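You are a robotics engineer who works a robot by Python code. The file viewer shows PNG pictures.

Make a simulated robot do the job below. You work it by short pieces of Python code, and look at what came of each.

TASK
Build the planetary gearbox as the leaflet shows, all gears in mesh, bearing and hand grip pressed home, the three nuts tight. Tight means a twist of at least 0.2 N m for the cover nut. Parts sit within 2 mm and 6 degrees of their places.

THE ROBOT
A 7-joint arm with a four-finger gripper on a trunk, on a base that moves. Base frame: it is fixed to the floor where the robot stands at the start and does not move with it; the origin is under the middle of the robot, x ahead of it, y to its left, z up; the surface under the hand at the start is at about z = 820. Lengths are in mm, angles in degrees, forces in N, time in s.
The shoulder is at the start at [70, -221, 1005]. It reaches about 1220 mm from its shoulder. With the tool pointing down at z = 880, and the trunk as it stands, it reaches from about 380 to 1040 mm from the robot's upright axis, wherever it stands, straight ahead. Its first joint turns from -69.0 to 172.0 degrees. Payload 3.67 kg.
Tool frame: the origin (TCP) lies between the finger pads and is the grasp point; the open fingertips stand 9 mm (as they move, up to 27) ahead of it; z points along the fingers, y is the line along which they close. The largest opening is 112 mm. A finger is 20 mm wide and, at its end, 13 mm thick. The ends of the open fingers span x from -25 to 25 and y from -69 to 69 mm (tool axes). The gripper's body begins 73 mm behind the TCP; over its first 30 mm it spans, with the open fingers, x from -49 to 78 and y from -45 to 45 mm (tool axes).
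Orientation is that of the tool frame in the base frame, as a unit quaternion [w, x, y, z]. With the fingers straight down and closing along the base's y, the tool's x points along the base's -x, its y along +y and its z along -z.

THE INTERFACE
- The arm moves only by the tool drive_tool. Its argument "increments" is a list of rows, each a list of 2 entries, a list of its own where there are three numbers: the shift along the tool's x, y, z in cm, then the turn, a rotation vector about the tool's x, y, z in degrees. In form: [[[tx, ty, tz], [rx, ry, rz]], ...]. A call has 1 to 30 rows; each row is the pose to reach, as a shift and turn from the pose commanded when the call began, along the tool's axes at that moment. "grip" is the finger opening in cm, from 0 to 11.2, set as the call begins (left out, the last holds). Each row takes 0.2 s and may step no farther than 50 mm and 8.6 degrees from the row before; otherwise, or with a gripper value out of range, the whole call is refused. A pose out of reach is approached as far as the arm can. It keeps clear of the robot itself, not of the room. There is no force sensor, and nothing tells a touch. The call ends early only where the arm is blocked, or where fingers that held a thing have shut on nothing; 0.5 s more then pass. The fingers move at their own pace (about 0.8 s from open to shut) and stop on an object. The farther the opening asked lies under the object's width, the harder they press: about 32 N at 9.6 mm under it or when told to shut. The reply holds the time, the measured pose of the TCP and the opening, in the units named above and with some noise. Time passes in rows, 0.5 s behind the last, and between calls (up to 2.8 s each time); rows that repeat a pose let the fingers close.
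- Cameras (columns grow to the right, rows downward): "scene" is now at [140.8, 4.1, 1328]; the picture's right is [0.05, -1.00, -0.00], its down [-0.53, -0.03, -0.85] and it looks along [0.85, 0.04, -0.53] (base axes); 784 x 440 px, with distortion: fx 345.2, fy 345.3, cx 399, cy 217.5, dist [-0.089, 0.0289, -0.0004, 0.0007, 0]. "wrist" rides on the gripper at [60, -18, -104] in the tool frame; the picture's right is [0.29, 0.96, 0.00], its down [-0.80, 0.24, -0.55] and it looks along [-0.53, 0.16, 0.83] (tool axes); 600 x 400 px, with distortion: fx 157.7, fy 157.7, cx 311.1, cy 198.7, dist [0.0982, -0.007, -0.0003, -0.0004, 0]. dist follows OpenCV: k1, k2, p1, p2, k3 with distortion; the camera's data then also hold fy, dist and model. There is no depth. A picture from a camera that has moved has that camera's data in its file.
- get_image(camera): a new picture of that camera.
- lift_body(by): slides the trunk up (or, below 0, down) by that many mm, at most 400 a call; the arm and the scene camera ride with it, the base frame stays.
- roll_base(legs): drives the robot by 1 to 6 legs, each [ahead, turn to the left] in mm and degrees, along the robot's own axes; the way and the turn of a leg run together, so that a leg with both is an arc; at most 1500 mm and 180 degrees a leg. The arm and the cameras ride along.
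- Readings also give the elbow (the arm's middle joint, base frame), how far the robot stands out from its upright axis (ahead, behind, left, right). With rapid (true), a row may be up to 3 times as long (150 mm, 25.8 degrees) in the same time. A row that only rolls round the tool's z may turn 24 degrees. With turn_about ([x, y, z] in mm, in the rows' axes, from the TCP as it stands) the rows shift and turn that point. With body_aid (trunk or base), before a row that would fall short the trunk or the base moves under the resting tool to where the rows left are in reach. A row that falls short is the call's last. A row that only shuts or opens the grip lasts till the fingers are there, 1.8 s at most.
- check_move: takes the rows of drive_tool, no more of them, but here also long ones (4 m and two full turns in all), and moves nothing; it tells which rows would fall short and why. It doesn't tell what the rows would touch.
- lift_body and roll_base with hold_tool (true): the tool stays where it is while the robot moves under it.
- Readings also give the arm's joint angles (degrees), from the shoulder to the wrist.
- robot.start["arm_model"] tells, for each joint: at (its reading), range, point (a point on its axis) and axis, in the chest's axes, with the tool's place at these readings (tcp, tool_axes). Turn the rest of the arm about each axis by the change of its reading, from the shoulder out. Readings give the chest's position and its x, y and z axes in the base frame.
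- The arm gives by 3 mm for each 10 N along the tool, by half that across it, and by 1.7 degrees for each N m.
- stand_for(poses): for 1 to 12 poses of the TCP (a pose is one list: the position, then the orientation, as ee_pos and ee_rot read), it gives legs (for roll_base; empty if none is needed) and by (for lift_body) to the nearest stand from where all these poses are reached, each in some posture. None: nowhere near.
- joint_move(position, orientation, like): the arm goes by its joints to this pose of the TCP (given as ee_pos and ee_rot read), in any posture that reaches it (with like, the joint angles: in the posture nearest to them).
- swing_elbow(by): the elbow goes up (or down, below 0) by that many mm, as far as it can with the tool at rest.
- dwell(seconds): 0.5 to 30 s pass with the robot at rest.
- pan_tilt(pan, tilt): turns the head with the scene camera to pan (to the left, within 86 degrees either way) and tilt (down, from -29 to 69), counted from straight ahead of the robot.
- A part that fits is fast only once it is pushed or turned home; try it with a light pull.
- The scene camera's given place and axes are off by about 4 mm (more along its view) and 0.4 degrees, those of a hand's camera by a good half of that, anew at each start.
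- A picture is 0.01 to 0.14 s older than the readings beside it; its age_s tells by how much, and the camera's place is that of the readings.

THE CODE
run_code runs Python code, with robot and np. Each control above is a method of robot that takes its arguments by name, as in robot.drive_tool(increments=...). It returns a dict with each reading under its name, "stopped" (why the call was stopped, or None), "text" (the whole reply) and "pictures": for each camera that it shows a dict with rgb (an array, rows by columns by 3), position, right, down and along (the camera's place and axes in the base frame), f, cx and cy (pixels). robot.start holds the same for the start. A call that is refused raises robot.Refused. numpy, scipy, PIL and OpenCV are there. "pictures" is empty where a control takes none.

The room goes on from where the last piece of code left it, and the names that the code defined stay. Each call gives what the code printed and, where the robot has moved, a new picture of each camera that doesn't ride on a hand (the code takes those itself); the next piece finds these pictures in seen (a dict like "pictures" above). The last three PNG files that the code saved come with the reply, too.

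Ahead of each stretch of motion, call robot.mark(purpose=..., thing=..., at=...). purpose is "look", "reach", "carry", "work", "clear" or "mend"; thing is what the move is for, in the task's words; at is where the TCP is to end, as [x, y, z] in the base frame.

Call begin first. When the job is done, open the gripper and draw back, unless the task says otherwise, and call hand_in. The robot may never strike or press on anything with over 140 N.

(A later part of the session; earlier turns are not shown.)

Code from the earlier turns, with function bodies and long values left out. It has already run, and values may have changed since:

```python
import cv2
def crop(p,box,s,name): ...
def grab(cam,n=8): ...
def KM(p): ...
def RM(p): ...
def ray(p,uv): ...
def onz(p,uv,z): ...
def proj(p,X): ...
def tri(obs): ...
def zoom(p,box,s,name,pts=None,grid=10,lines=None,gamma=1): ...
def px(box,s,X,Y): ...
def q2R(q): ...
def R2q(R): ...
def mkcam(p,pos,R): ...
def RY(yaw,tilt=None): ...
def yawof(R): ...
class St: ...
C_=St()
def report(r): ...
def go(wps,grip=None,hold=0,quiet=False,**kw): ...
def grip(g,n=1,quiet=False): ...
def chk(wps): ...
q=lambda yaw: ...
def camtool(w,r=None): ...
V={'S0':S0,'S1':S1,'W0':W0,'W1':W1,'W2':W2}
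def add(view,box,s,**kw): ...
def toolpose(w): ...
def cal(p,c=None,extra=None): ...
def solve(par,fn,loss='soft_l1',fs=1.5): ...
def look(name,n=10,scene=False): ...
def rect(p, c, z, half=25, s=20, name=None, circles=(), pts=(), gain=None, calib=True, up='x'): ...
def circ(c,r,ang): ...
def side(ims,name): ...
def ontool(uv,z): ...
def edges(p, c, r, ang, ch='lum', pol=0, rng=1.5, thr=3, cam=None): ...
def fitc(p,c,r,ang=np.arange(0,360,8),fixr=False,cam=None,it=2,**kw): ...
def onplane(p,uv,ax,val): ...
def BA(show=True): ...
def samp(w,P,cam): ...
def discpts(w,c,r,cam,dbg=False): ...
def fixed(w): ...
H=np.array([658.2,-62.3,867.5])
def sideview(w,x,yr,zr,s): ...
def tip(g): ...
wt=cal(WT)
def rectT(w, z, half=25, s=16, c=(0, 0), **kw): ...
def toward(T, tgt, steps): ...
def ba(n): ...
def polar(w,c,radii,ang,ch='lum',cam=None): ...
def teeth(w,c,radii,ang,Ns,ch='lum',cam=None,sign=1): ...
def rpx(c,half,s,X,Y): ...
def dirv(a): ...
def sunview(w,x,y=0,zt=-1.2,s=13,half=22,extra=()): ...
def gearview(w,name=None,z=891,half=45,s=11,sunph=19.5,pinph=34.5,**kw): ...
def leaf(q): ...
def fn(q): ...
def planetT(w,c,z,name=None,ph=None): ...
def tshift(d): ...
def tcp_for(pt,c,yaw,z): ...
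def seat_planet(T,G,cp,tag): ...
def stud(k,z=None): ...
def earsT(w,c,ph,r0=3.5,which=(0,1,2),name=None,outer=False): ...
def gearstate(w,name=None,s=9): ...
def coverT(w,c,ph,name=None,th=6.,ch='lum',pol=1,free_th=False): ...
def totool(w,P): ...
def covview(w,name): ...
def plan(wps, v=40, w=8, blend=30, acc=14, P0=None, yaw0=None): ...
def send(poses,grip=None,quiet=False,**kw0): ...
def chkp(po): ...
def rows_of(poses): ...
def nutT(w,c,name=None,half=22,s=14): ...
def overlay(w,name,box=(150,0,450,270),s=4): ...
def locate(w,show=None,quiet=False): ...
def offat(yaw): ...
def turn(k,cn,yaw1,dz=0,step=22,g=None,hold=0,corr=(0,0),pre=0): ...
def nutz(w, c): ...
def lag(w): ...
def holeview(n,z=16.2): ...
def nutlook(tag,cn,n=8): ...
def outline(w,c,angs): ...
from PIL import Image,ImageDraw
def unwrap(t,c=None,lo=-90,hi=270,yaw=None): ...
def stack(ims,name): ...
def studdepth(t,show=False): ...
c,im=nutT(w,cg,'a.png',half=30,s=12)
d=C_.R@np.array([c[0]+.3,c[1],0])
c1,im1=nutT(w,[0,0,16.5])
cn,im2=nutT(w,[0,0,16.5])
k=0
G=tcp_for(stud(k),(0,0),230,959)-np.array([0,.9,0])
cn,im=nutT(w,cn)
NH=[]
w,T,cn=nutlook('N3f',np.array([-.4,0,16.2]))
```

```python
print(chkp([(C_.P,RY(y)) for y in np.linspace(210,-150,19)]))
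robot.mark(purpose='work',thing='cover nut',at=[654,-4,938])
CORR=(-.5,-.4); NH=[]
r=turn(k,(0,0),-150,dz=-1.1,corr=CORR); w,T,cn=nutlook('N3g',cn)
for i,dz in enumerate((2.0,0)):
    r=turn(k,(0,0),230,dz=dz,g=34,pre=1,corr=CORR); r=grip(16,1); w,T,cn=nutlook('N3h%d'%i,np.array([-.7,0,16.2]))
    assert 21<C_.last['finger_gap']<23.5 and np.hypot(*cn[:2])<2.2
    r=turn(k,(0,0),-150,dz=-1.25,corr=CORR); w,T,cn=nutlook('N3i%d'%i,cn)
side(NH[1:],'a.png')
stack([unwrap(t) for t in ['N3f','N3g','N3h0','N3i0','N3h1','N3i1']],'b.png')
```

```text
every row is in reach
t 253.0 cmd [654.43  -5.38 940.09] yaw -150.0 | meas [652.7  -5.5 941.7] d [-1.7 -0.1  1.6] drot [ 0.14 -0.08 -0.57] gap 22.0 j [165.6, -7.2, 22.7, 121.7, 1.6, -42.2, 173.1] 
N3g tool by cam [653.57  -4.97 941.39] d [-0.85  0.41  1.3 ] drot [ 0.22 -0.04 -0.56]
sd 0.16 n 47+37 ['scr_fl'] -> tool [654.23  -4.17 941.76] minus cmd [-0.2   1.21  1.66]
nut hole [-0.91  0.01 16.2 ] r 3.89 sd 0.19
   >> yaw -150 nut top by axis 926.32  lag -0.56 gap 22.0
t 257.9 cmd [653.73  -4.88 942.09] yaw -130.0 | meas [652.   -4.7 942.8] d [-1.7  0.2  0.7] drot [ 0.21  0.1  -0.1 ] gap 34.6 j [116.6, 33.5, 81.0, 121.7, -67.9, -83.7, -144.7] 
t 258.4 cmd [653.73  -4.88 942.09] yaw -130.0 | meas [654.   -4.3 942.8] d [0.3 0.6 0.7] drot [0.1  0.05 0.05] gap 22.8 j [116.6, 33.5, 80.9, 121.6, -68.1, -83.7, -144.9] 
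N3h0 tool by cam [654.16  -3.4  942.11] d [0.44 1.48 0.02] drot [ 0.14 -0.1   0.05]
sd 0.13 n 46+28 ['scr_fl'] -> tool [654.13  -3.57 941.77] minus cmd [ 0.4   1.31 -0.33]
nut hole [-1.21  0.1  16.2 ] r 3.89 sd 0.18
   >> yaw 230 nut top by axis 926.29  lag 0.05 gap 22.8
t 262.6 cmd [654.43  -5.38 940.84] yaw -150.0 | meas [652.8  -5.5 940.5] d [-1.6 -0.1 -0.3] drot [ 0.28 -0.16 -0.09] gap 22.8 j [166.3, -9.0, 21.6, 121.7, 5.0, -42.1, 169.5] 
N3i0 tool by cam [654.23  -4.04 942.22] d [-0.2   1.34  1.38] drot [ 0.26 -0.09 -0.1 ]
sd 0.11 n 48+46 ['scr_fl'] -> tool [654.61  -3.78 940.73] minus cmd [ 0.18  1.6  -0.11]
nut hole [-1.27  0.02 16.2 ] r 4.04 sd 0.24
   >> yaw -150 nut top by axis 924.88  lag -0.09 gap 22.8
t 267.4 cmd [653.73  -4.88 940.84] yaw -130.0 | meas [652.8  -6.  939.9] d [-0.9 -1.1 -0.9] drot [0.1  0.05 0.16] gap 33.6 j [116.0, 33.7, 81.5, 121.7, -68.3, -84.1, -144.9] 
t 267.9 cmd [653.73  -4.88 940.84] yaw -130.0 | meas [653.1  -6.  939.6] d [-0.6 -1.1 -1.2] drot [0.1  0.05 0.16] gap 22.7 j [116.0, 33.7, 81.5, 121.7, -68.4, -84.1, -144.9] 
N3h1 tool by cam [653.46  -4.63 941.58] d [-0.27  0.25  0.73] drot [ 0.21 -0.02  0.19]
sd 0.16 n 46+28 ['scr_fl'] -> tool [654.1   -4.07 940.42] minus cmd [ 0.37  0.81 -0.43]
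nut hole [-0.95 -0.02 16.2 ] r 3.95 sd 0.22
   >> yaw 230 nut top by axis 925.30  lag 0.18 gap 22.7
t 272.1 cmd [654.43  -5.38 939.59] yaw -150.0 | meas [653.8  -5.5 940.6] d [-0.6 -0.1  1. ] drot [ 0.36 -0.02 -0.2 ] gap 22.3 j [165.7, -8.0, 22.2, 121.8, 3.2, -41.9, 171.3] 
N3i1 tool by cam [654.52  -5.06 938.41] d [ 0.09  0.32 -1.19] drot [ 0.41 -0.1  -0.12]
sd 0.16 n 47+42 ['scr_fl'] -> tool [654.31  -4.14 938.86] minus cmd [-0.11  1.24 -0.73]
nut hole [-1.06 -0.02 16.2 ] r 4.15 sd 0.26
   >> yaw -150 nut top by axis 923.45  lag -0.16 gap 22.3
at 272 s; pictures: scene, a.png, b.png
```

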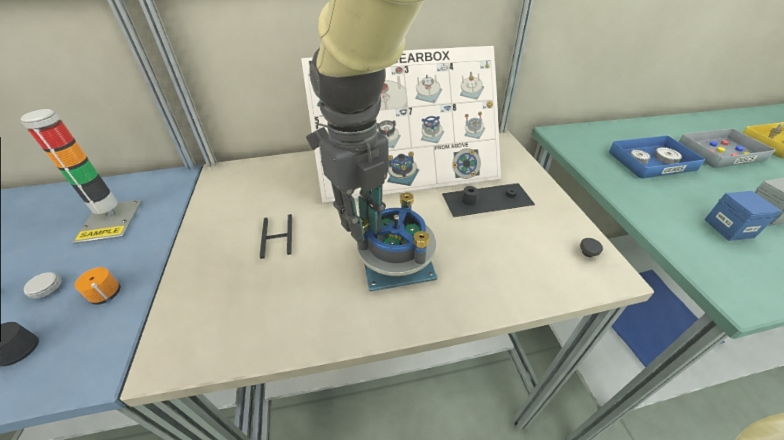

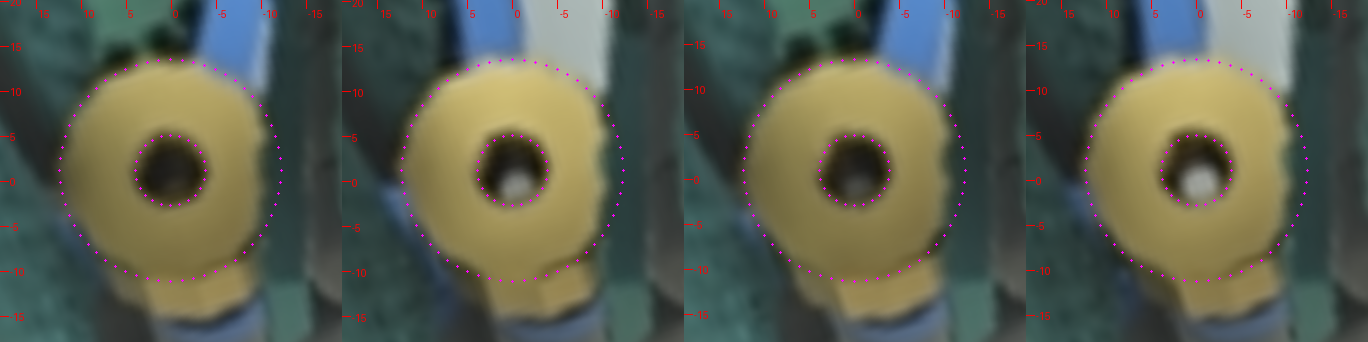

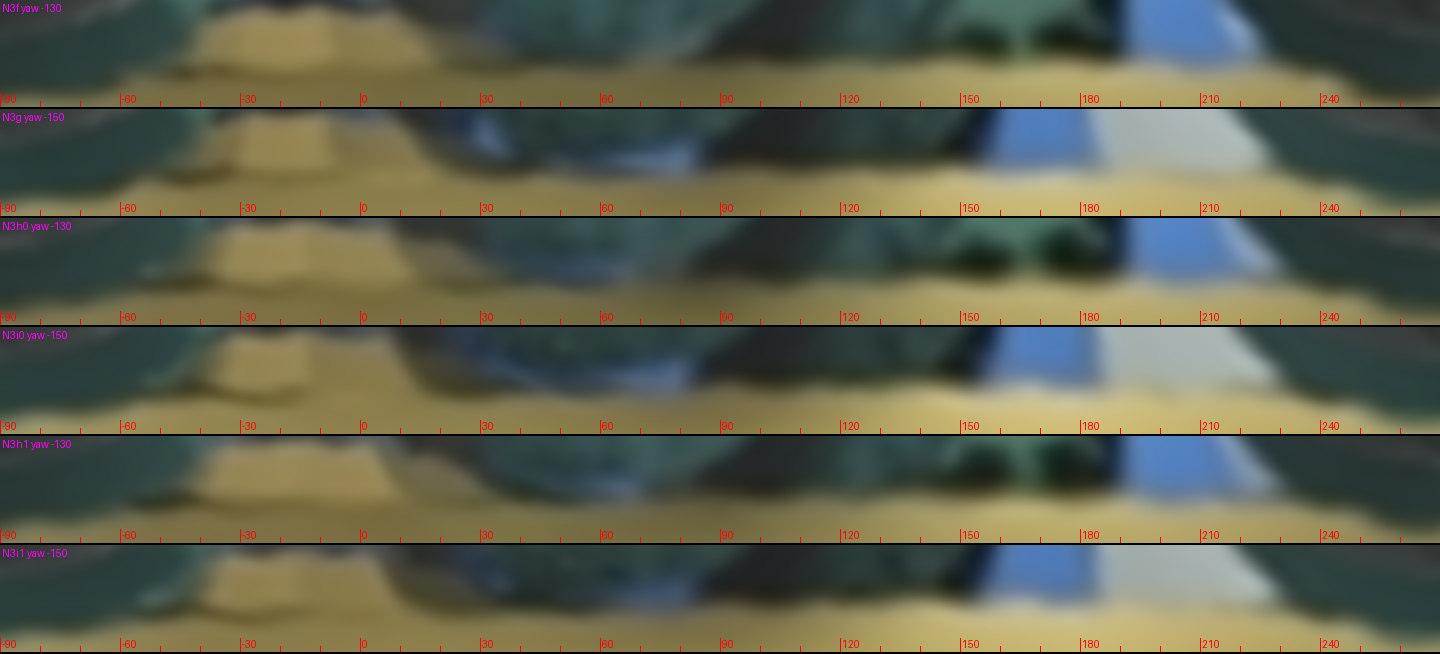

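```python
NH=[]
r=turn(k,(0,0),235,dz=0,g=34,pre=1,corr=CORR); r=grip(12,1); w,T,cn=nutlook('N3j',np.array([-.7,0,16.2]))
r=turn(k,(0,0),-109,dz=-1.1,corr=CORR); w,T,cn=nutlook('N3k',cn)
r=turn(k,(0,0),-148,dz=0,step=14,corr=CORR); w,T,cn=nutlook('N3l',cn)
side(NH,'a.png')
for t in ['N3i0','N3i1','N3j','N3k','N3l']: studdepth(t)
stack([unwrap(t) for t in ['N3j','N3k','N3l']],'b.png')
```

```text
t 276.7 cmd [653.73  -4.88 939.59] yaw -125.0 | meas [654.4  -4.1 939.6] d [0.7 0.8 0. ] drot [ 0.21 -0.15  0.13] gap 33.8 j [115.4, 33.7, 82.0, 121.8, -68.9, -84.4, -149.5] 
t 277.3 cmd [653.73  -4.88 939.59] yaw -125.0 | meas [654.1  -6.1 938.9] d [ 0.4 -1.2 -0.7] drot [ 0.21 -0.15  0.28] gap 22.7 j [115.4, 33.7, 82.0, 121.8, -68.9, -84.4, -149.7] 
N3j tool by cam [653.64  -4.82 939.97] d [-0.09  0.06  0.38] drot [ 0.12 -0.03  0.16]
sd 0.15 n 47+29 ['scr_fl'] -> tool [654.47  -3.75 938.94] minus cmd [ 0.74  1.13 -0.65]
nut hole [-1.39  0.09 16.2 ] r 4.07 sd 0.13
   >> yaw 235 nut top by axis 924.00  lag 0.22 gap 22.7
t 281.1 cmd [654.43  -5.38 938.49] yaw -109.0 | meas [653.2  -5.5 937.6] d [-1.2 -0.1 -0.9] drot [0.19 0.13 0.29] gap 22.0 j [161.0, 1.3, 28.8, 121.8, -14.7, -43.1, 146.7] 
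N3k tool by cam [654.63  -5.39 938.33] d [ 0.21 -0.01 -0.16] drot [0.07 0.09 0.37]
sd 0.17 n 6+11 ['scr_fl'] -> tool [653.71  -4.19 936.91] minus cmd [-0.72  1.19 -1.58]
nut hole [-1.2   0.19 16.2 ] r 4.14 sd 0.20
   >> yaw -109 nut top by axis 922.99  lag 0.33 gap 22.0
t 282.2 cmd [654.43  -5.38 938.49] yaw -148.0 | meas [653.5  -5.3 937.5] d [-0.9  0.1 -1. ] drot [-0.08 -0.14  0.63] gap 22.5 j [165.8, -8.6, 22.0, 121.8, 3.6, -41.8, 168.1] 
N3l tool by cam [654.    -4.29 938.2 ] d [-0.42  1.09 -0.3 ] drot [ 0.03 -0.11  0.67]
sd 0.10 n 46+41 ['scr_fl'] -> tool [654.65  -3.85 937.39] minus cmd [ 0.22  1.53 -1.1 ]
nut hole [-1.71  0.31 16.2 ] r 4.10 sd 0.23
   >> yaw -148 nut top by axis 922.68  lag 0.65 gap 22.5
N3i0 yaw -150 rimfar -10.90 holefar -4.50 studfar 0.35 rimnear 12.70 | stud-hole 4.85  stud-rimmid -0.55  studlum 132
N3i1 yaw -150 rimfar -11.40 holefar -4.75 studfar -0.20 rimnear 12.55 | stud-hole 4.55  stud-rimmid -0.78  studlum 157
N3j yaw -125 rimfar -12.75 holefar -4.35 studfar 0.30 rimnear 12.60 | stud-hole 4.65  stud-rimmid 0.38  studlum 78
N3k yaw -109 rimfar -14.30 holefar -4.55 studfar -0.65 rimnear 11.05 | stud-hole 3.90  stud-rimmid 0.98  studlum 201
N3l yaw -148 rimfar -12.90 holefar -4.85 studfar -0.45 rimnear 12.50 | stud-hole 4.40  stud-rimmid -0.25  studlum 151
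at 282 s; pictures: scene, a.png, b.png
```

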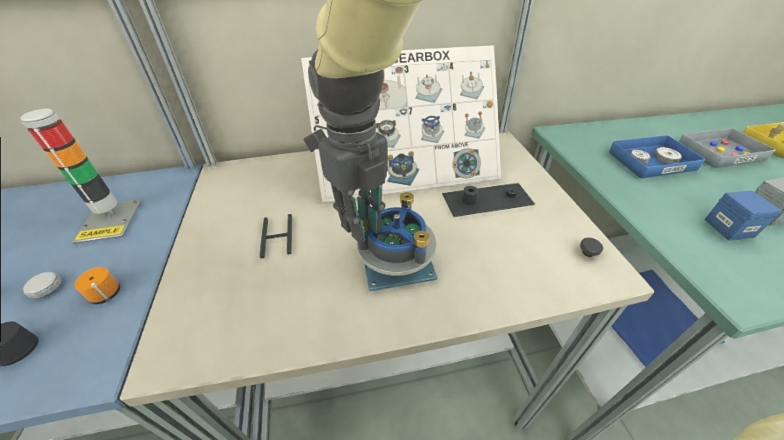

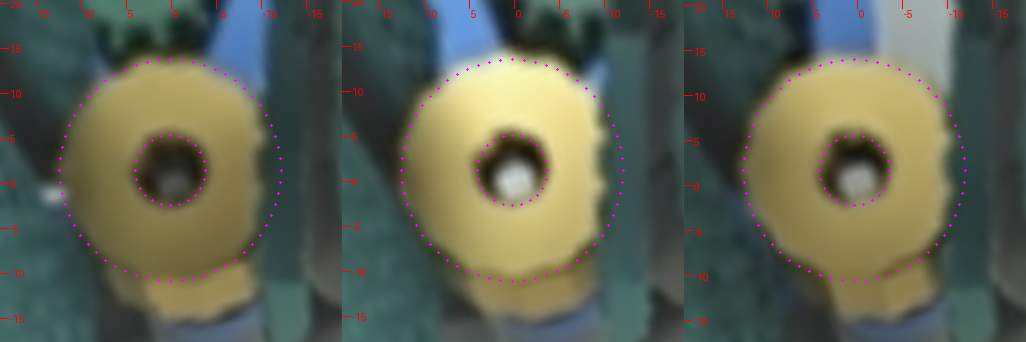

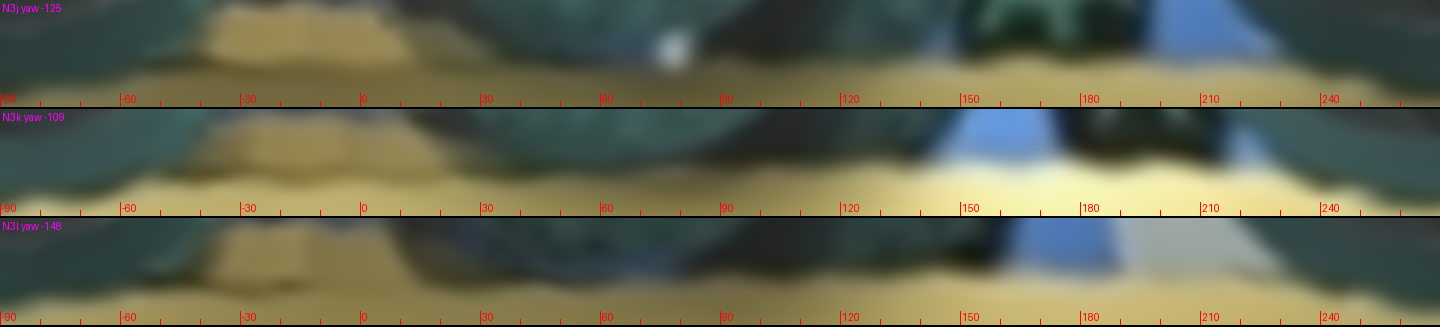

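```python
s=grab('scene',16); V['Sk']=s
zoom(s,(570,228,612,266),16,'a.png')
res={}
for t in ['N2a','N2b','N2c']:
    w=V[t]
    for z in (836,840,844):
        c_,r_,sd,e=fitc(w,[623.5,-428,z],20,pol=1,rng=4,it=4); print(t,z,c_.round(2),round(r_,2),round(sd,2),len(e))
side([rect(V[t],(623,-428),840,30,10) for t in ('N2a','N2b')],'b.png')
print([t for t in V if t[0]=='S'])
```

```text
N2a 836 [ 624.45 -428.46  836.  ] 20.35 0.06 45
N2a 840 [ 624.89 -428.26  840.  ] 19.8 0.05 45
N2a 844 [ 625.33 -428.07  844.  ] 19.24 0.06 45
N2b 836 [ 622.23 -427.74  836.  ] 20.68 0.05 45
N2b 840 [ 622.82 -427.45  840.  ] 19.99 0.04 45
N2b 844 [ 623.41 -427.15  844.  ] 19.3 0.04 45
N2c 836 [ 622.27 -427.65  836.  ] 20.66 0.06 45
N2c 840 [ 622.87 -427.35  840.  ] 19.97 0.06 45
N2c 844 [ 623.47 -427.05  844.  ] 19.29 0.06 45
['S0', 'S1', 'S5', 'S6', 'S17', 'S20', 'S21', 'S24', 'S29', 'S30', 'S33', 'S42', 'S47', 'S53', 'S56', 'S61', 'S62', 'S65', 'S74', 'Sk']
at 282 s; pictures: a.png, b.png
```

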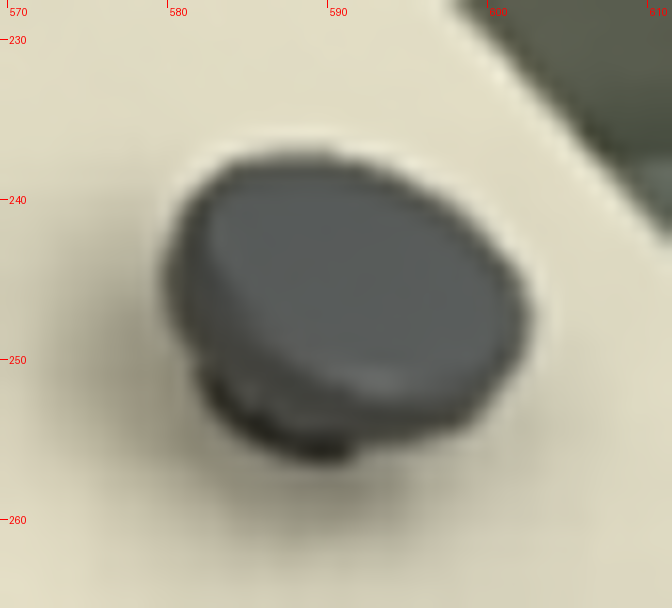

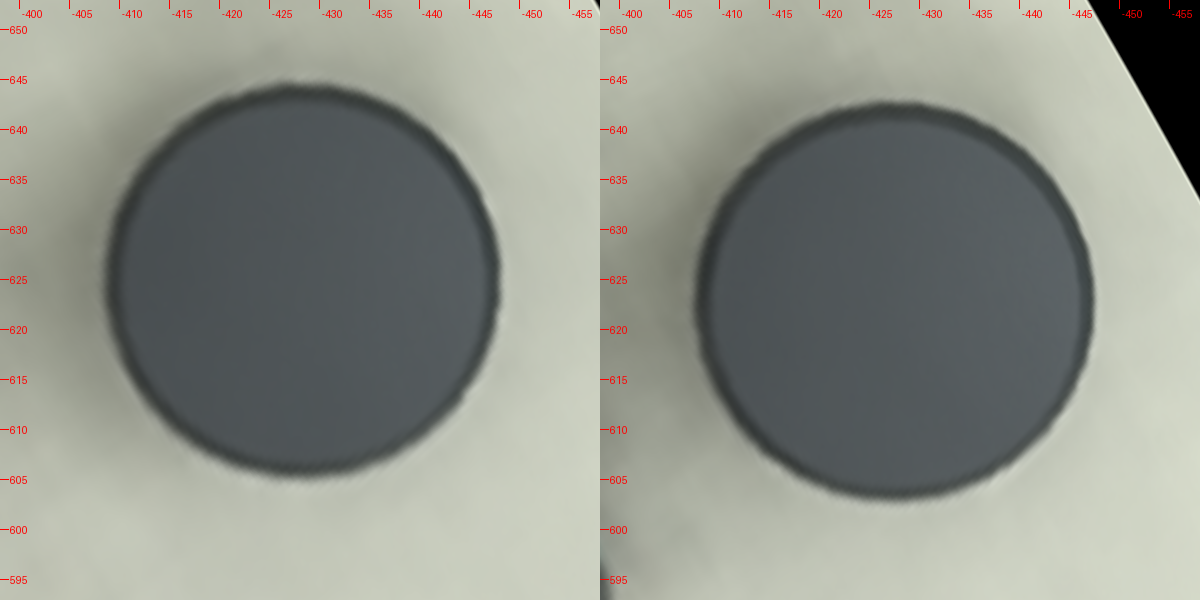

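```python
s=V['Sk']; q=cal(s); K=np.array([623.3,-427.7])
A=np.arange(0,361,6.)
L=[proj(q,circ(np.r_[K,z],r_,A)) for z,r_ in ((841,18.5),(839.5,20),(831,20),(817.7,11))]
zoom(s,(570,228,612,266),16,'a.png',lines=L,gamma=.7)
zoom(V['Sk'],(300,45,510,205),6,'c.png',grid=0)
# wrist views which show the leaflet's lower row best
LP={'p9':np.array([872,45,880.]),'fin':np.array([885,-85,885.]),'top':np.array([895,-250,885.])}
best={}
for n_,P in LP.items():
    sc=[]
    for t,w in V.items():
        if w['f']>200: continue
        q=cal(w); d=P-q['position']
        if d@q['along']<=0: continue
        uv=proj(q,P)
        if 25<uv[0]<575 and 25<uv[1]<260:
            e1=proj(q,P+[0,10,0])-uv; e2=proj(q,P+[5,0,8.7])-uv; sc.append((abs(e1[0]*e2[1]-e1[1]*e2[0])**.5,t,uv.round()))
    sc.sort(key=lambda a:-a[0]); print(n_,sc[:5]); best[n_]=sc[:2]
ims=[]
for n_ in ('p9','fin'):
    for _,t,uv in best[n_]:
        x0=int(np.clip(uv[0]-55,0,490)); y0=int(np.clip(uv[1]-55,0,290)); ims.append(zoom(V[t],(x0,y0,x0+110,y0+110),4,None,grid=0))
side(ims,'b.png')
```

```text
p9 [(np.float64(12.445251903434304), 'W64', array([ 46., 209.])), (np.float64(11.229009631705384), 'W51c', array([ 89., 249.])), (np.float64(10.525045755093622), 'W51b', array([ 99., 242.])), (np.float64(9.998057739967255), 'W50', array([107., 237.])), (np.float64(7.900765086726598), 'W52', array([141., 215.]))]
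fin [(np.float64(26.463074355249745), 'N2i2', array([563.,  26.])), (np.float64(25.79561034822274), 'N2i1', array([557.,  26.])), (np.float64(25.701044785559855), 'N2l', array([560.,  33.])), (np.float64(25.227750818274664), 'N2g', array([554.,  26.])), (np.float64(15.48531153438885), 'W52', array([ 71., 110.]))]
top [(np.float64(92.36354857577653), 'N2b', array([147., 184.])), (np.float64(91.85944524004037), 'N2c', array([159., 185.])), (np.float64(13.564859994368112), 'W42', array([573., 199.])), (np.float64(13.541429408351053), 'N2h0', array([572., 173.])), (np.float64(13.49577607593584), 'N2f', array([571., 168.]))]
at 282 s; pictures: a.png, c.png, b.png
```

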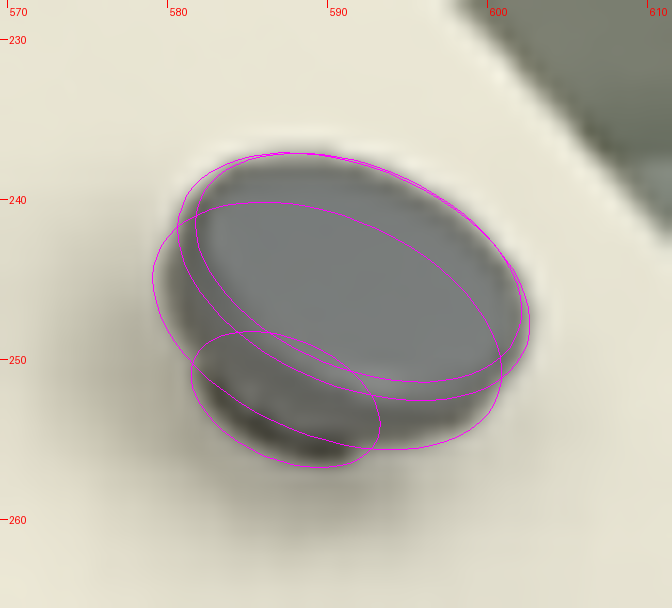

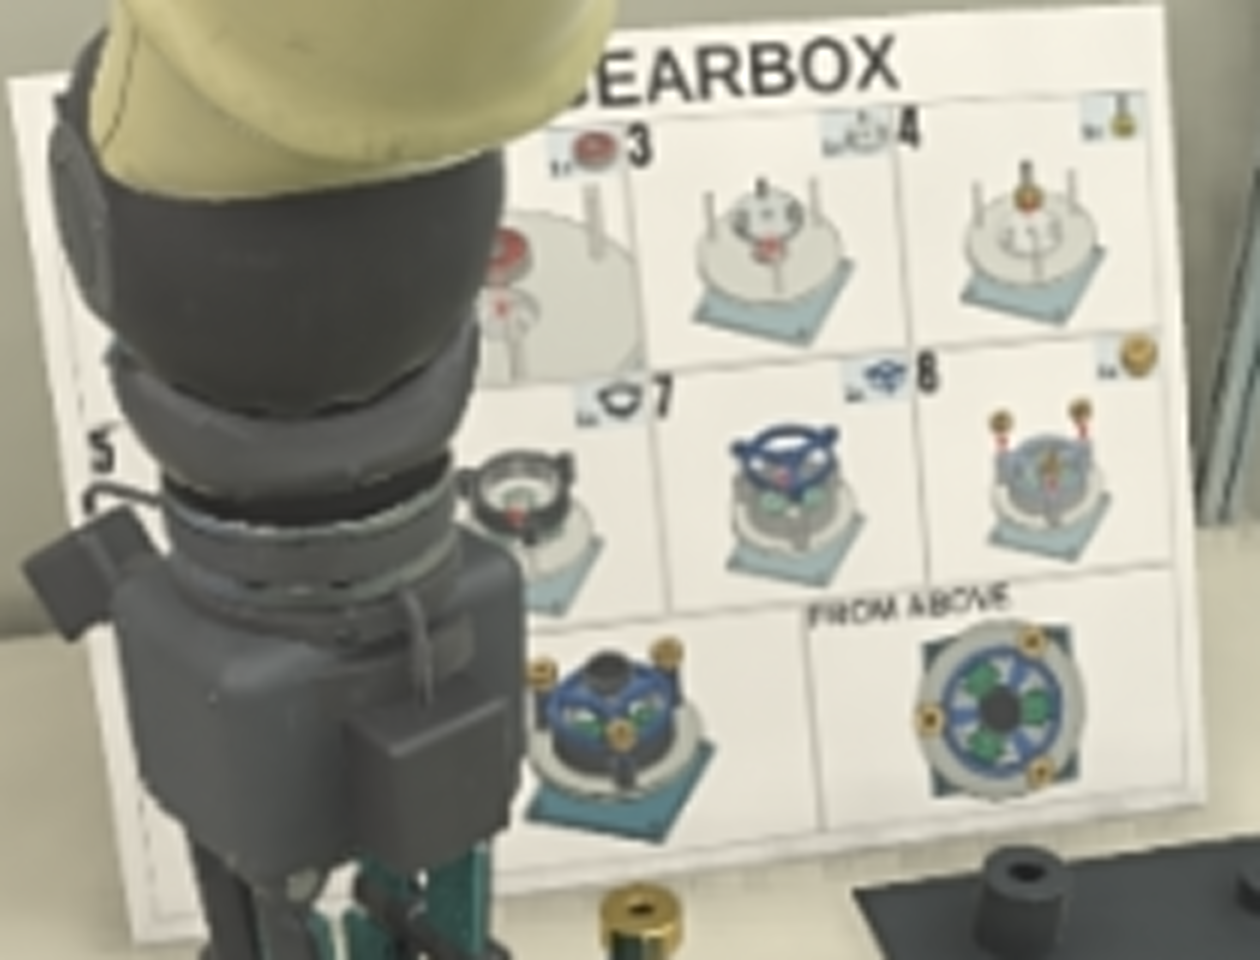

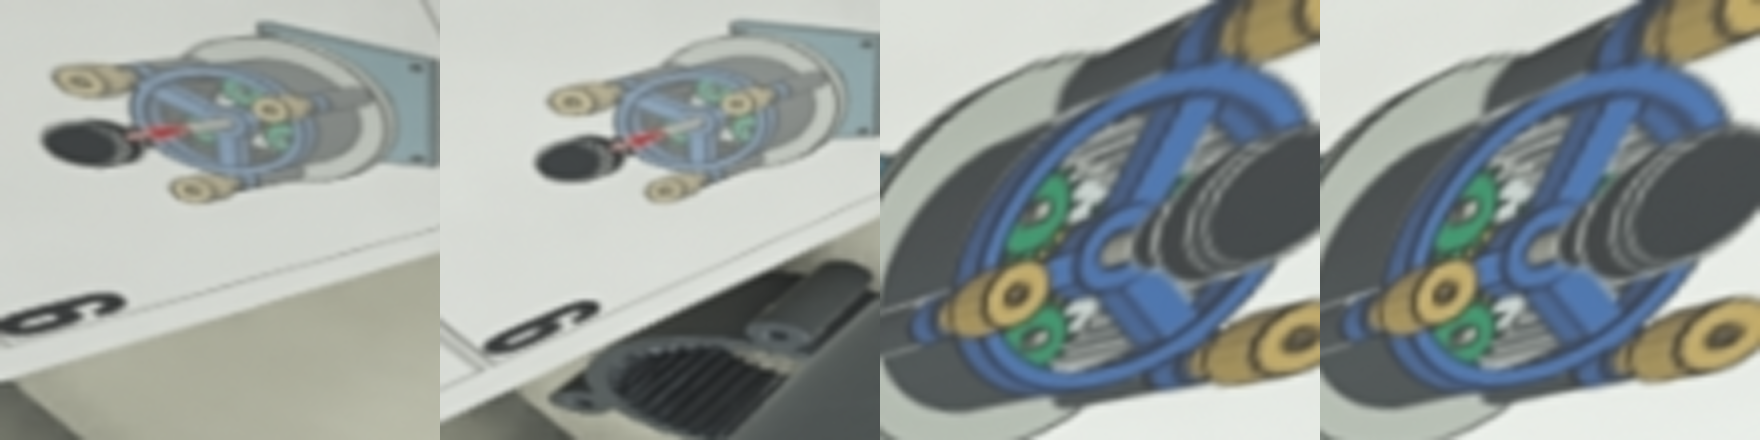

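```python
def leafrect(w,c,half=75,s=7):
    # leaflet plane
    ey=np.array([-0.078,0.997,0]); ex=np.array([0.997,0.078,0]); up=ex*0.497+np.array([0,0,.868])
    n=int(2*half*s); g=(np.arange(n)+.5)/s-half; U,Vv=np.meshgrid(g,g)
    P=np.array(c)-U.ravel()[:,None]*ey-Vv.ravel()[:,None]*up
    uv=proj(cal(w),P).reshape(n,n,2).astype(np.float32)
    return Image.fromarray(cv2.remap(w['rgbf'].astype(np.float32),uv[...,0],uv[...,1],cv2.INTER_CUBIC).clip(0,255).astype('uint8'))
cF=np.array([886,-85,882.]); sc=[]
ey=np.array([-0.078,0.997,0]); up=np.array([0.997,0.078,0])*0.497+np.array([0,0,.868])
for t,w in V.items():
    if w['f']>200: continue
    q=cal(w); Ps=np.array([cF+a*ey+b*up for a,b in ((0,0),(-45,40),(45,40),(-45,-40),(45,-40))]); d=Ps-q['position']; d/=np.linalg.norm(d,axis=1)[:,None]
    if (d@q['along']).min()<.4: continue
    uv=proj(q,Ps)
    if uv[:,0].min()>0 and uv[:,0].max()<600 and uv[:,1].min()>0 and uv[:,1].max()<290: sc.append((np.ptp(uv[:,0])*np.ptp(uv[:,1]),t))
sc.sort(reverse=True); print(sc[:8])
side([leafrect(V[t],cF,80,4) for _,t in sc[:3]],'a.png')
```

```text
[(np.float64(22038.04572944428), 'W46b'), (np.float64(20689.0933866952), 'W46a'), (np.float64(19553.818771267288), 'N2k'), (np.float64(19338.811122015075), 'W45'), (np.float64(3647.054880606218), 'W33'), (np.float64(2289.75613886946), 'W2'), (np.float64(838.806336470134), 'W1'), (np.float64(691.6487440769789), 'W0')]
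at 282 s; pictures: a.png
```

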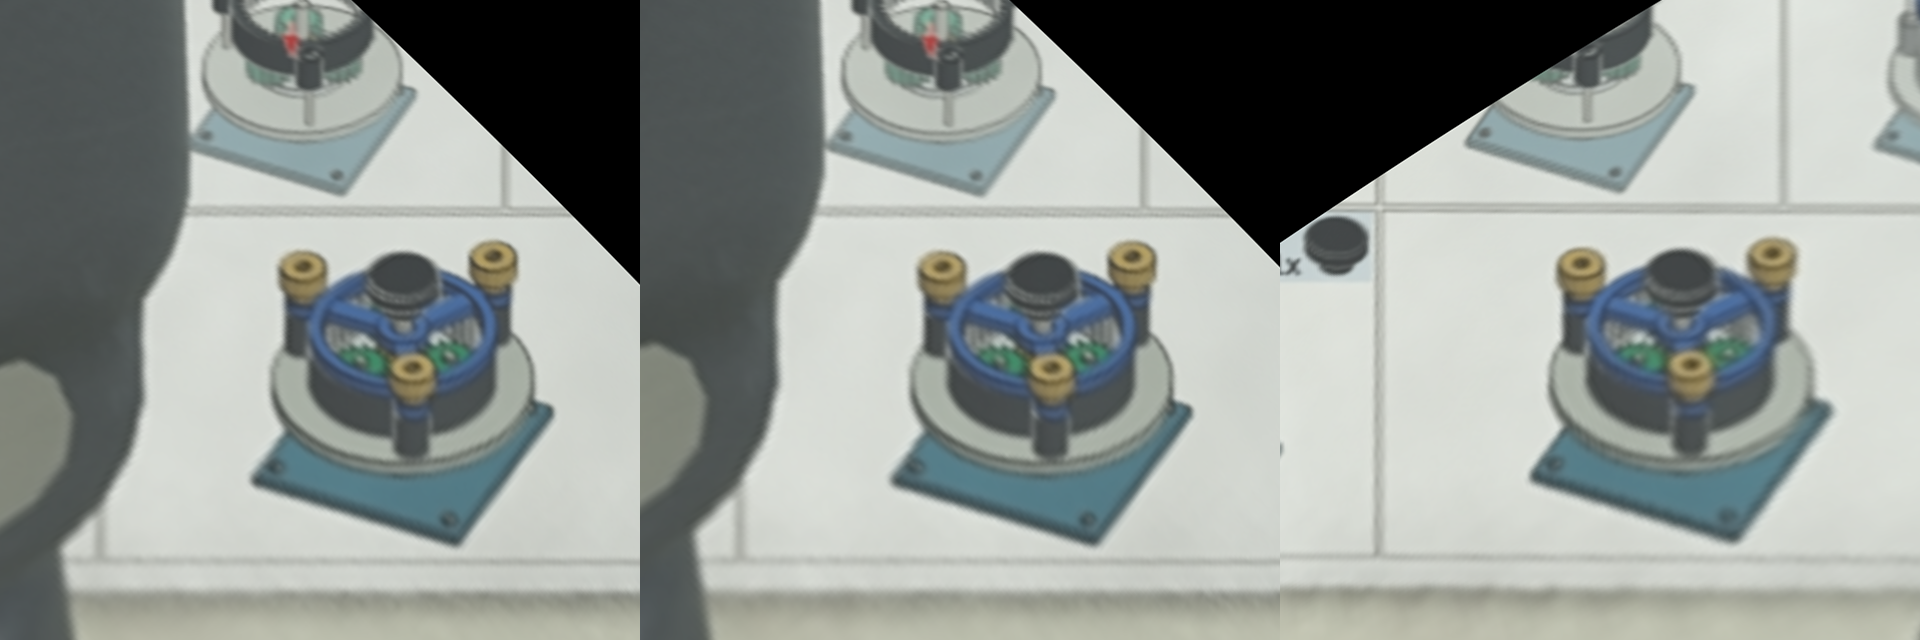

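```python
c2=cF-20*ey-8*up
im=leafrect(V['W46b'],c2,36,16); d=ImageDraw.Draw(im)
for v in range(0,im.height,50): d.line([0,v,10,v],fill='red'); d.text((12,v-5),str(v),fill='red'); d.line([v,0,v,10],fill='red'); d.text((v+2,10),str(v),fill='red')
im.save('a.png')
```

```text
at 282 s; pictures: a.png
```

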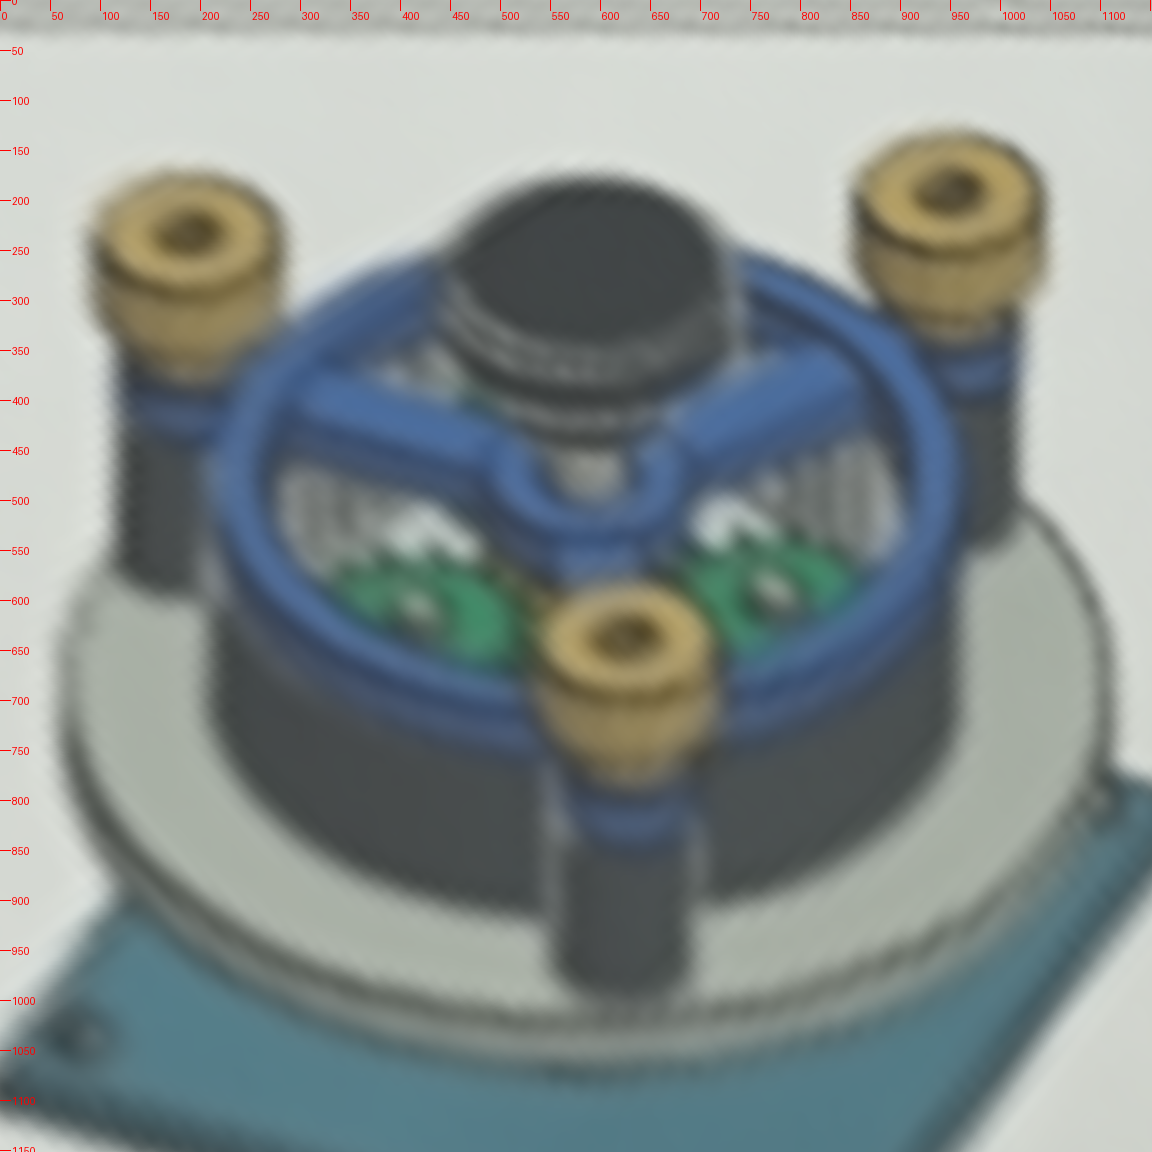

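```python
KN=np.array([623.3,-427.7,841]); YK=-115.5
wps=[(np.r_[C_.P[:2],988],None),(np.r_[KN[:2]+[.8,-.3],950],YK),(np.r_[KN[:2]+[.8,-.3],885],None)]
po=plan(wps,blend=28); tx=chkp(po+[(np.r_[KN[:2],855],RY(YK))]); print(tx); assert tx.startswith('every')
robot.mark(purpose='clear',thing='cover nut',at=[654,-5,985])
r=grip(36,1)
robot.mark(purpose='reach',thing='hand grip',at=[624,-428,856])
r=send(po,56)
w=look('K0'); P,R=toolpose(w); cg=R.T@(KN-P); print(cg,tip(56),tip(40))
def knobT(w,c,name=None,half=30,s=12):
    c=np.array(c,float); ang=np.r_[np.arange(-48,49,3),np.arange(132,229,3)]
    ci,ri,sd,e=fitc(w,c,18.4,ang=ang,pol=-1,cam=wt,rng=2,it=4,thr=1)
    co,ro,sd2,e2=fitc(w,ci+[0,0,1.5],20,ang=np.arange(132,229,3),pol=1,cam=wt,rng=2,it=3,fixr=True)
    print('knob top',ci.round(2),'r %.2f sd %.2f n %d'%(ri,sd,len(e)),'| far rim',co.round(2),'sd %.2f'%sd2)
    return ci,rectT(w,c[2],half,s,c=ci[:2],circles=[(*ci,ri),(*co,20)],name=name,gain=(0,200))
c,im=knobT(w,cg,'a.png')
```

```text
every row is in reach
t 283.3 cmd [654.43  -5.38 938.49] yaw -148.0 | meas [653.5  -5.7 939.4] d [-0.9 -0.3  0.9] drot [-0.08 -0.14  0.05] gap 36.3 j [166.1, -8.7, 21.9, 121.8, 3.9, -41.9, 168.5] 
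t 287.2 cmd [ 624.1 -428.   885. ] yaw -115.5 | meas [ 623.7 -427.9  885.5] d [-0.4  0.1  0.5] drot [ 0.03 -0.25 -0.08] gap 56.5 j [157.6, 78.5, 30.1, 127.8, -77.3, -89.0, 158.6] 
K0 tool by cam [ 624.48 -426.21  885.69] d [0.38 1.79 0.69] drot [-0.02 -0.2  -0.18]
[-1.90513835 -0.56311905 44.6852524 ] 27.68981211408393 28.990145099278575
knob top [-0.25  0.57 44.69] r 17.27 sd 0.17 n 47 | far rim [-1.22  0.75 46.19] sd 0.10
at 287 s; pictures: scene, a.png
```

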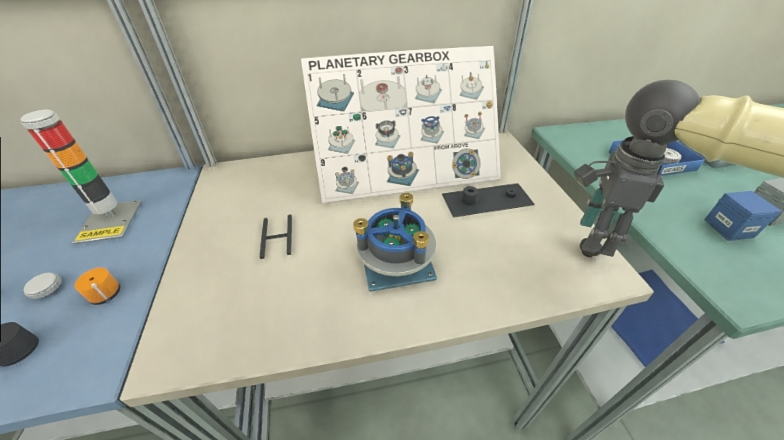

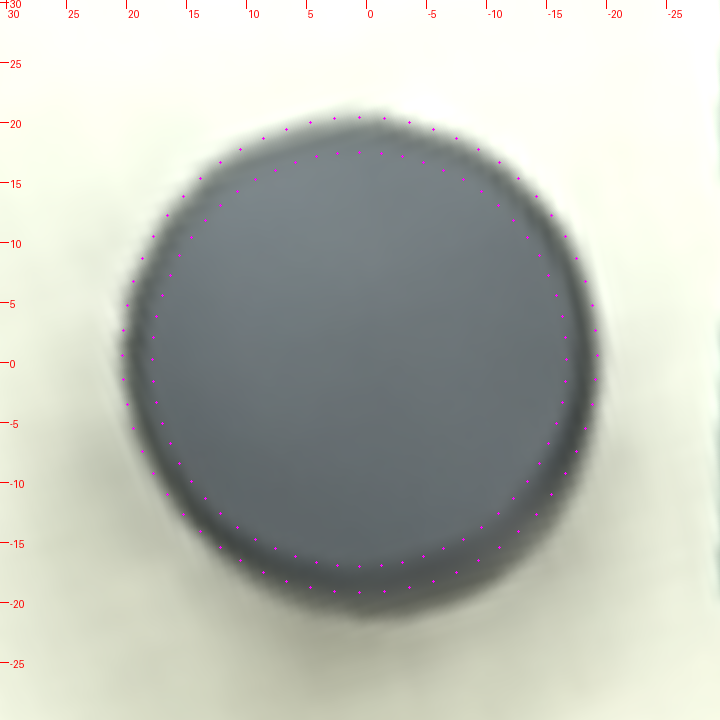

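```python
d=C_.R@np.array([-.7,.6,0])
r=send([(C_.P+d*f+[0,0,-z],C_.R) for f,z in ((.6,10),(1,22),(1,29.5))])
w=look('K1'); c1,im1=knobT(w,[0,0,15.2],s=10)
assert np.hypot(*c1[:2])<2.5
r=grip(30,2); w=look('K2'); ck,im2=knobT(w,[0,0,15.2],s=10); side([im1,im2],'a.png')
zoom(w,(230,100,400,260),6,'b.png')
```

```text
t 288.3 cmd [ 624.34 -428.89  855.5 ] yaw -115.5 | meas [ 623.4 -428.5  855.2] d [-0.9  0.4 -0.3] drot [-0.04 -0.16 -0.08] gap 56.5 j [152.4, 80.2, 32.6, 128.4, -80.5, -88.1, 158.9] 
K1 tool by cam [ 623.71 -427.71  854.56] d [-0.64  1.18 -0.94] drot [ 0.1  -0.19 -0.05]
knob top [-0.08  0.46 15.2 ] r 17.63 sd 0.51 n 41 | far rim [-1.33  0.62 16.7 ] sd 0.11
t 289.0 cmd [ 624.34 -428.89  855.5 ] yaw -115.5 | meas [ 623.8 -428.   855.7] d [-0.5  0.9  0.2] drot [-0.04 -0.16 -0.08] gap 38.4 j [152.3, 80.1, 32.7, 128.4, -80.3, -88.0, 158.9] 
K2 tool by cam [ 624.92 -427.6   854.12] d [ 0.58  1.29 -1.38] drot [ 0.05 -0.17 -0.09]
knob top [-0.66  0.44 15.2 ] r 17.63 sd 0.22 n 46 | far rim [-1.82  0.52 16.7 ] sd 0.12
at 289 s; pictures: scene, a.png, b.png
```

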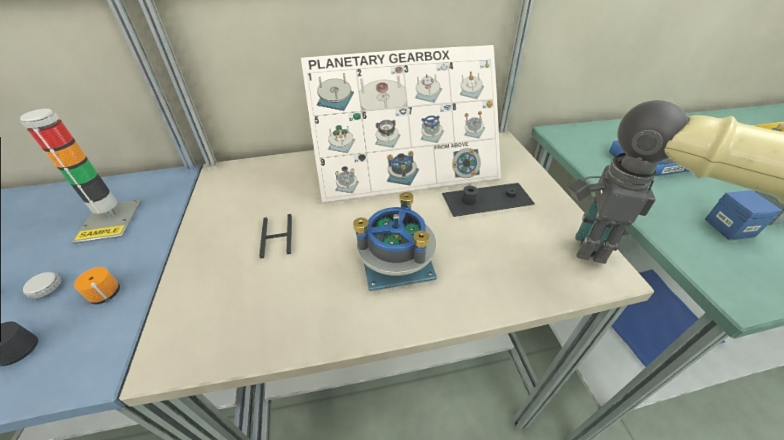

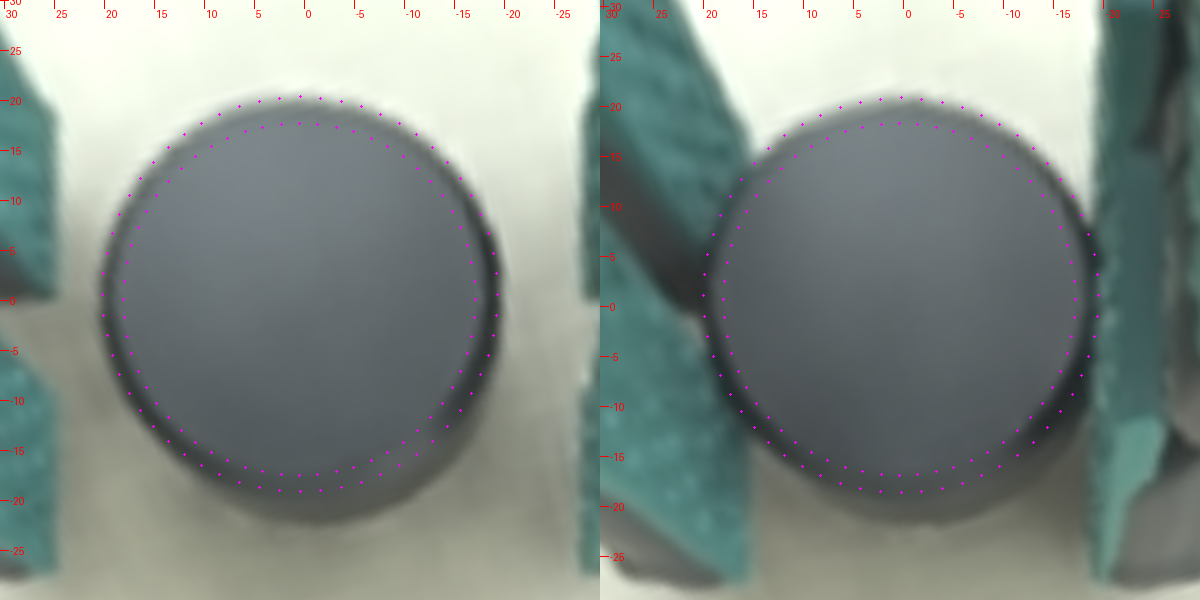

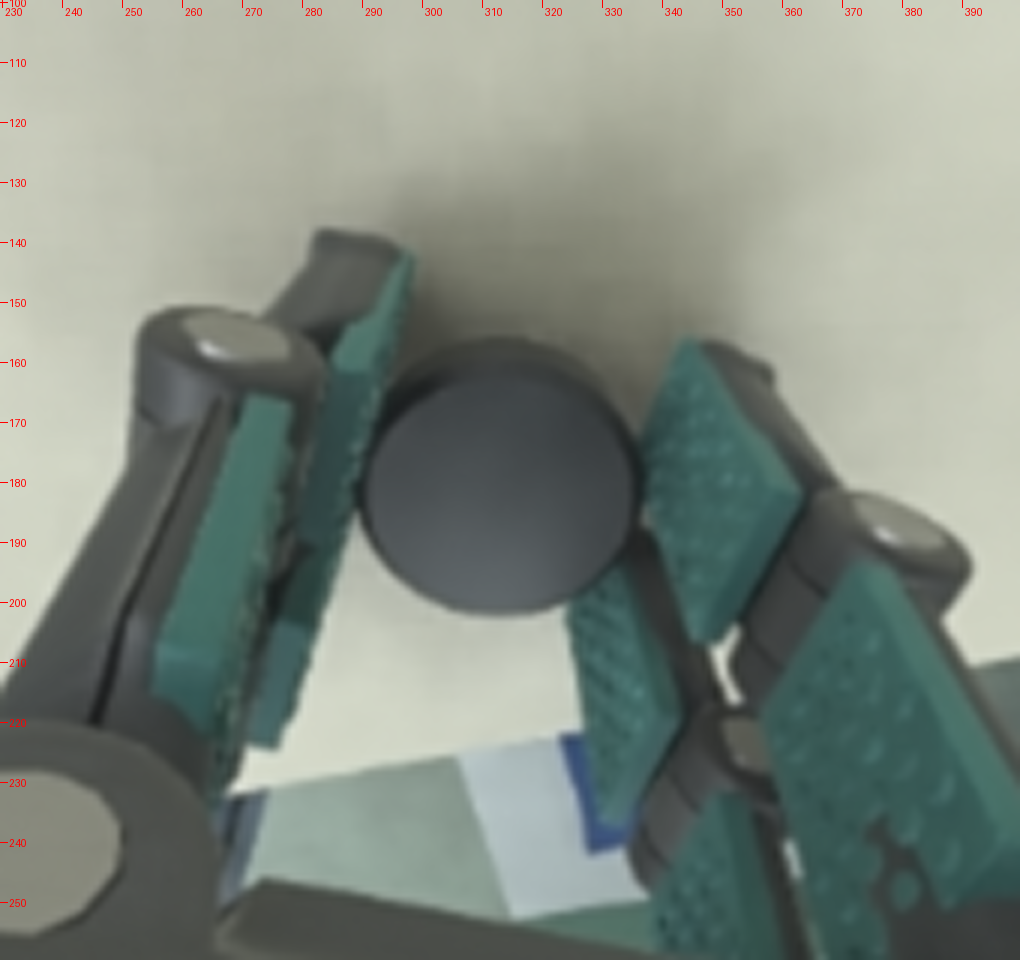

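```python
for t,z in (('K0',45),('K1',15.5)):
    co,ro,sd,e=fitc(V[t],[-1,.5,z],20,ang=np.arange(80,245,3),pol=1,cam=wt,rng=2,it=4); zz=wt['position'][2]+(z-wt['position'][2])*20/ro
    print(t,co.round(2),round(ro,2),round(sd,2),'rim for R=20:',(wt['position']+(co-wt['position'])*20/ro).round(2))
rays=[];ims=[]
for t in ['N2d','N2e','N2f','N2g','N2i1','N2l','N2k','W61','W64','W65','W86','N1c','N1d','W62','W66','N1b','N3l','N3i1']:
    w=V[t]; cam=cal(fixed(w))
    ims.append(rect(fixed(w),H[:2],925.3,10,12,circles=[(*H[:2],925.3,5)]))
o=Image.new('RGB',(240*6,720))
for i,m in enumerate(ims): o.paste(m,(i%6*240,i//6*240))
o.save('a.png')
```

```text
K0 [-0.69  0.56 45.  ] 19.9 0.08 rim for R=20: [-1.    0.66 45.77]
K1 [-0.2  0.4 15.5] 20.27 0.08 rim for R=20: [ 0.59  0.15 13.92]
at 289 s; pictures: a.png
```

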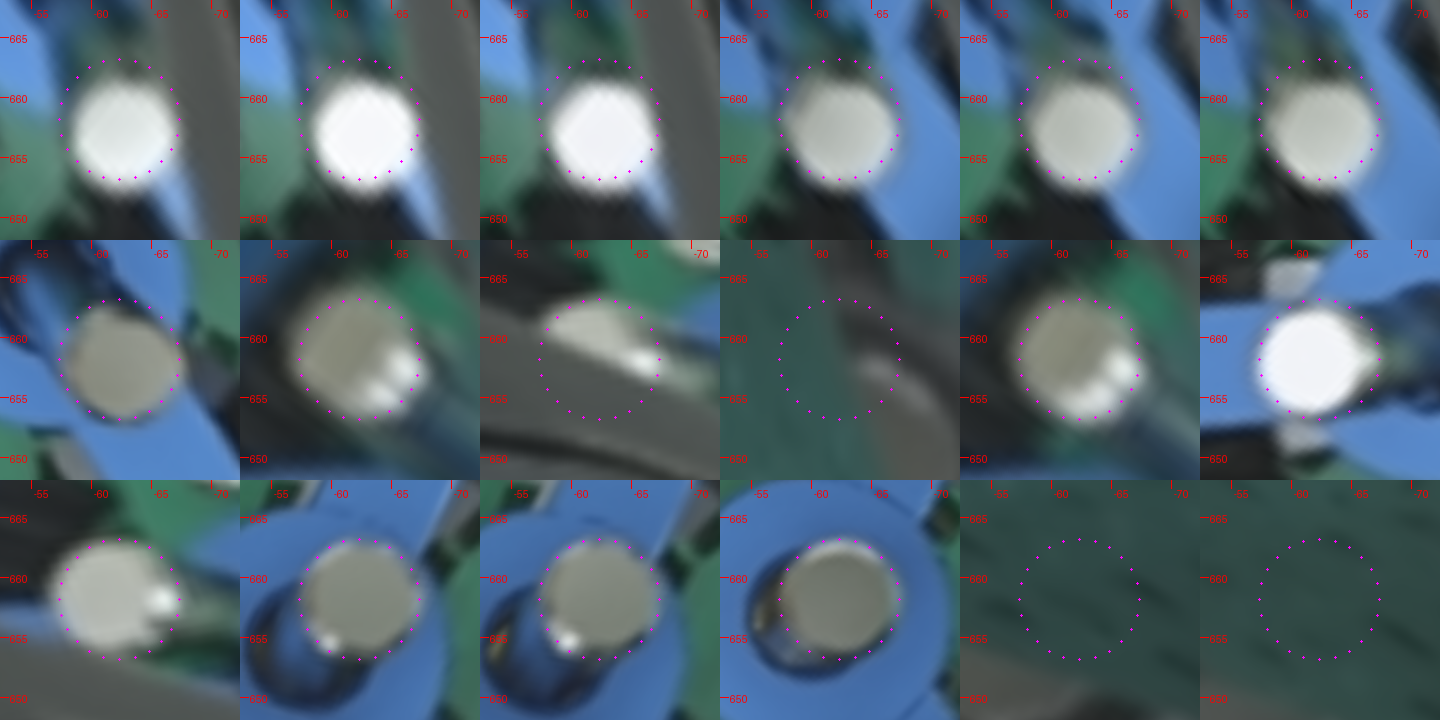

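```python
robot.mark(purpose='carry',thing='hand grip',at=[658,-62,958])
G=np.r_[H[:2]+[.6,-1.0],970.5]
r=go([(np.r_[C_.P[:2],890],None),(np.r_[C_.P[:2]+[5,50],985],None),(np.r_[G[:2],990],None),(G,None)],blend=25)
w=look('K3'); T=locate(w,show='b.png'); ck,im=knobT(w,[0,0,13.5],'a.png'); print(T-H)
```

```text
t 292.4 cmd [658.8 -63.3 970.5] yaw -115.5 | meas [657.1 -60.8 970. ] d [-1.7  2.5 -0.5] drot [-0.04 -0.16 -0.08] gap 38.4 j [154.1, 22.4, 39.5, 122.8, -40.5, -56.5, 172.7] 
K3 tool by cam [657.3  -61.19 970.04] d [-1.5   2.11 -0.46] drot [ 0.05 -0.08 -0.14]
sd 0.15 n 74+66 [] -> tool [657.4  -60.47 970.31] minus cmd [-1.4   2.83 -0.19]
knob top [ 0.19 -0.   13.5 ] r 17.36 sd 0.21 n 44 | far rim [-0.61  0.12 15.  ] sd 0.17
[ -0.79830371   1.8290224  102.81027627]
at 292 s; pictures: scene, b.png, a.png
```

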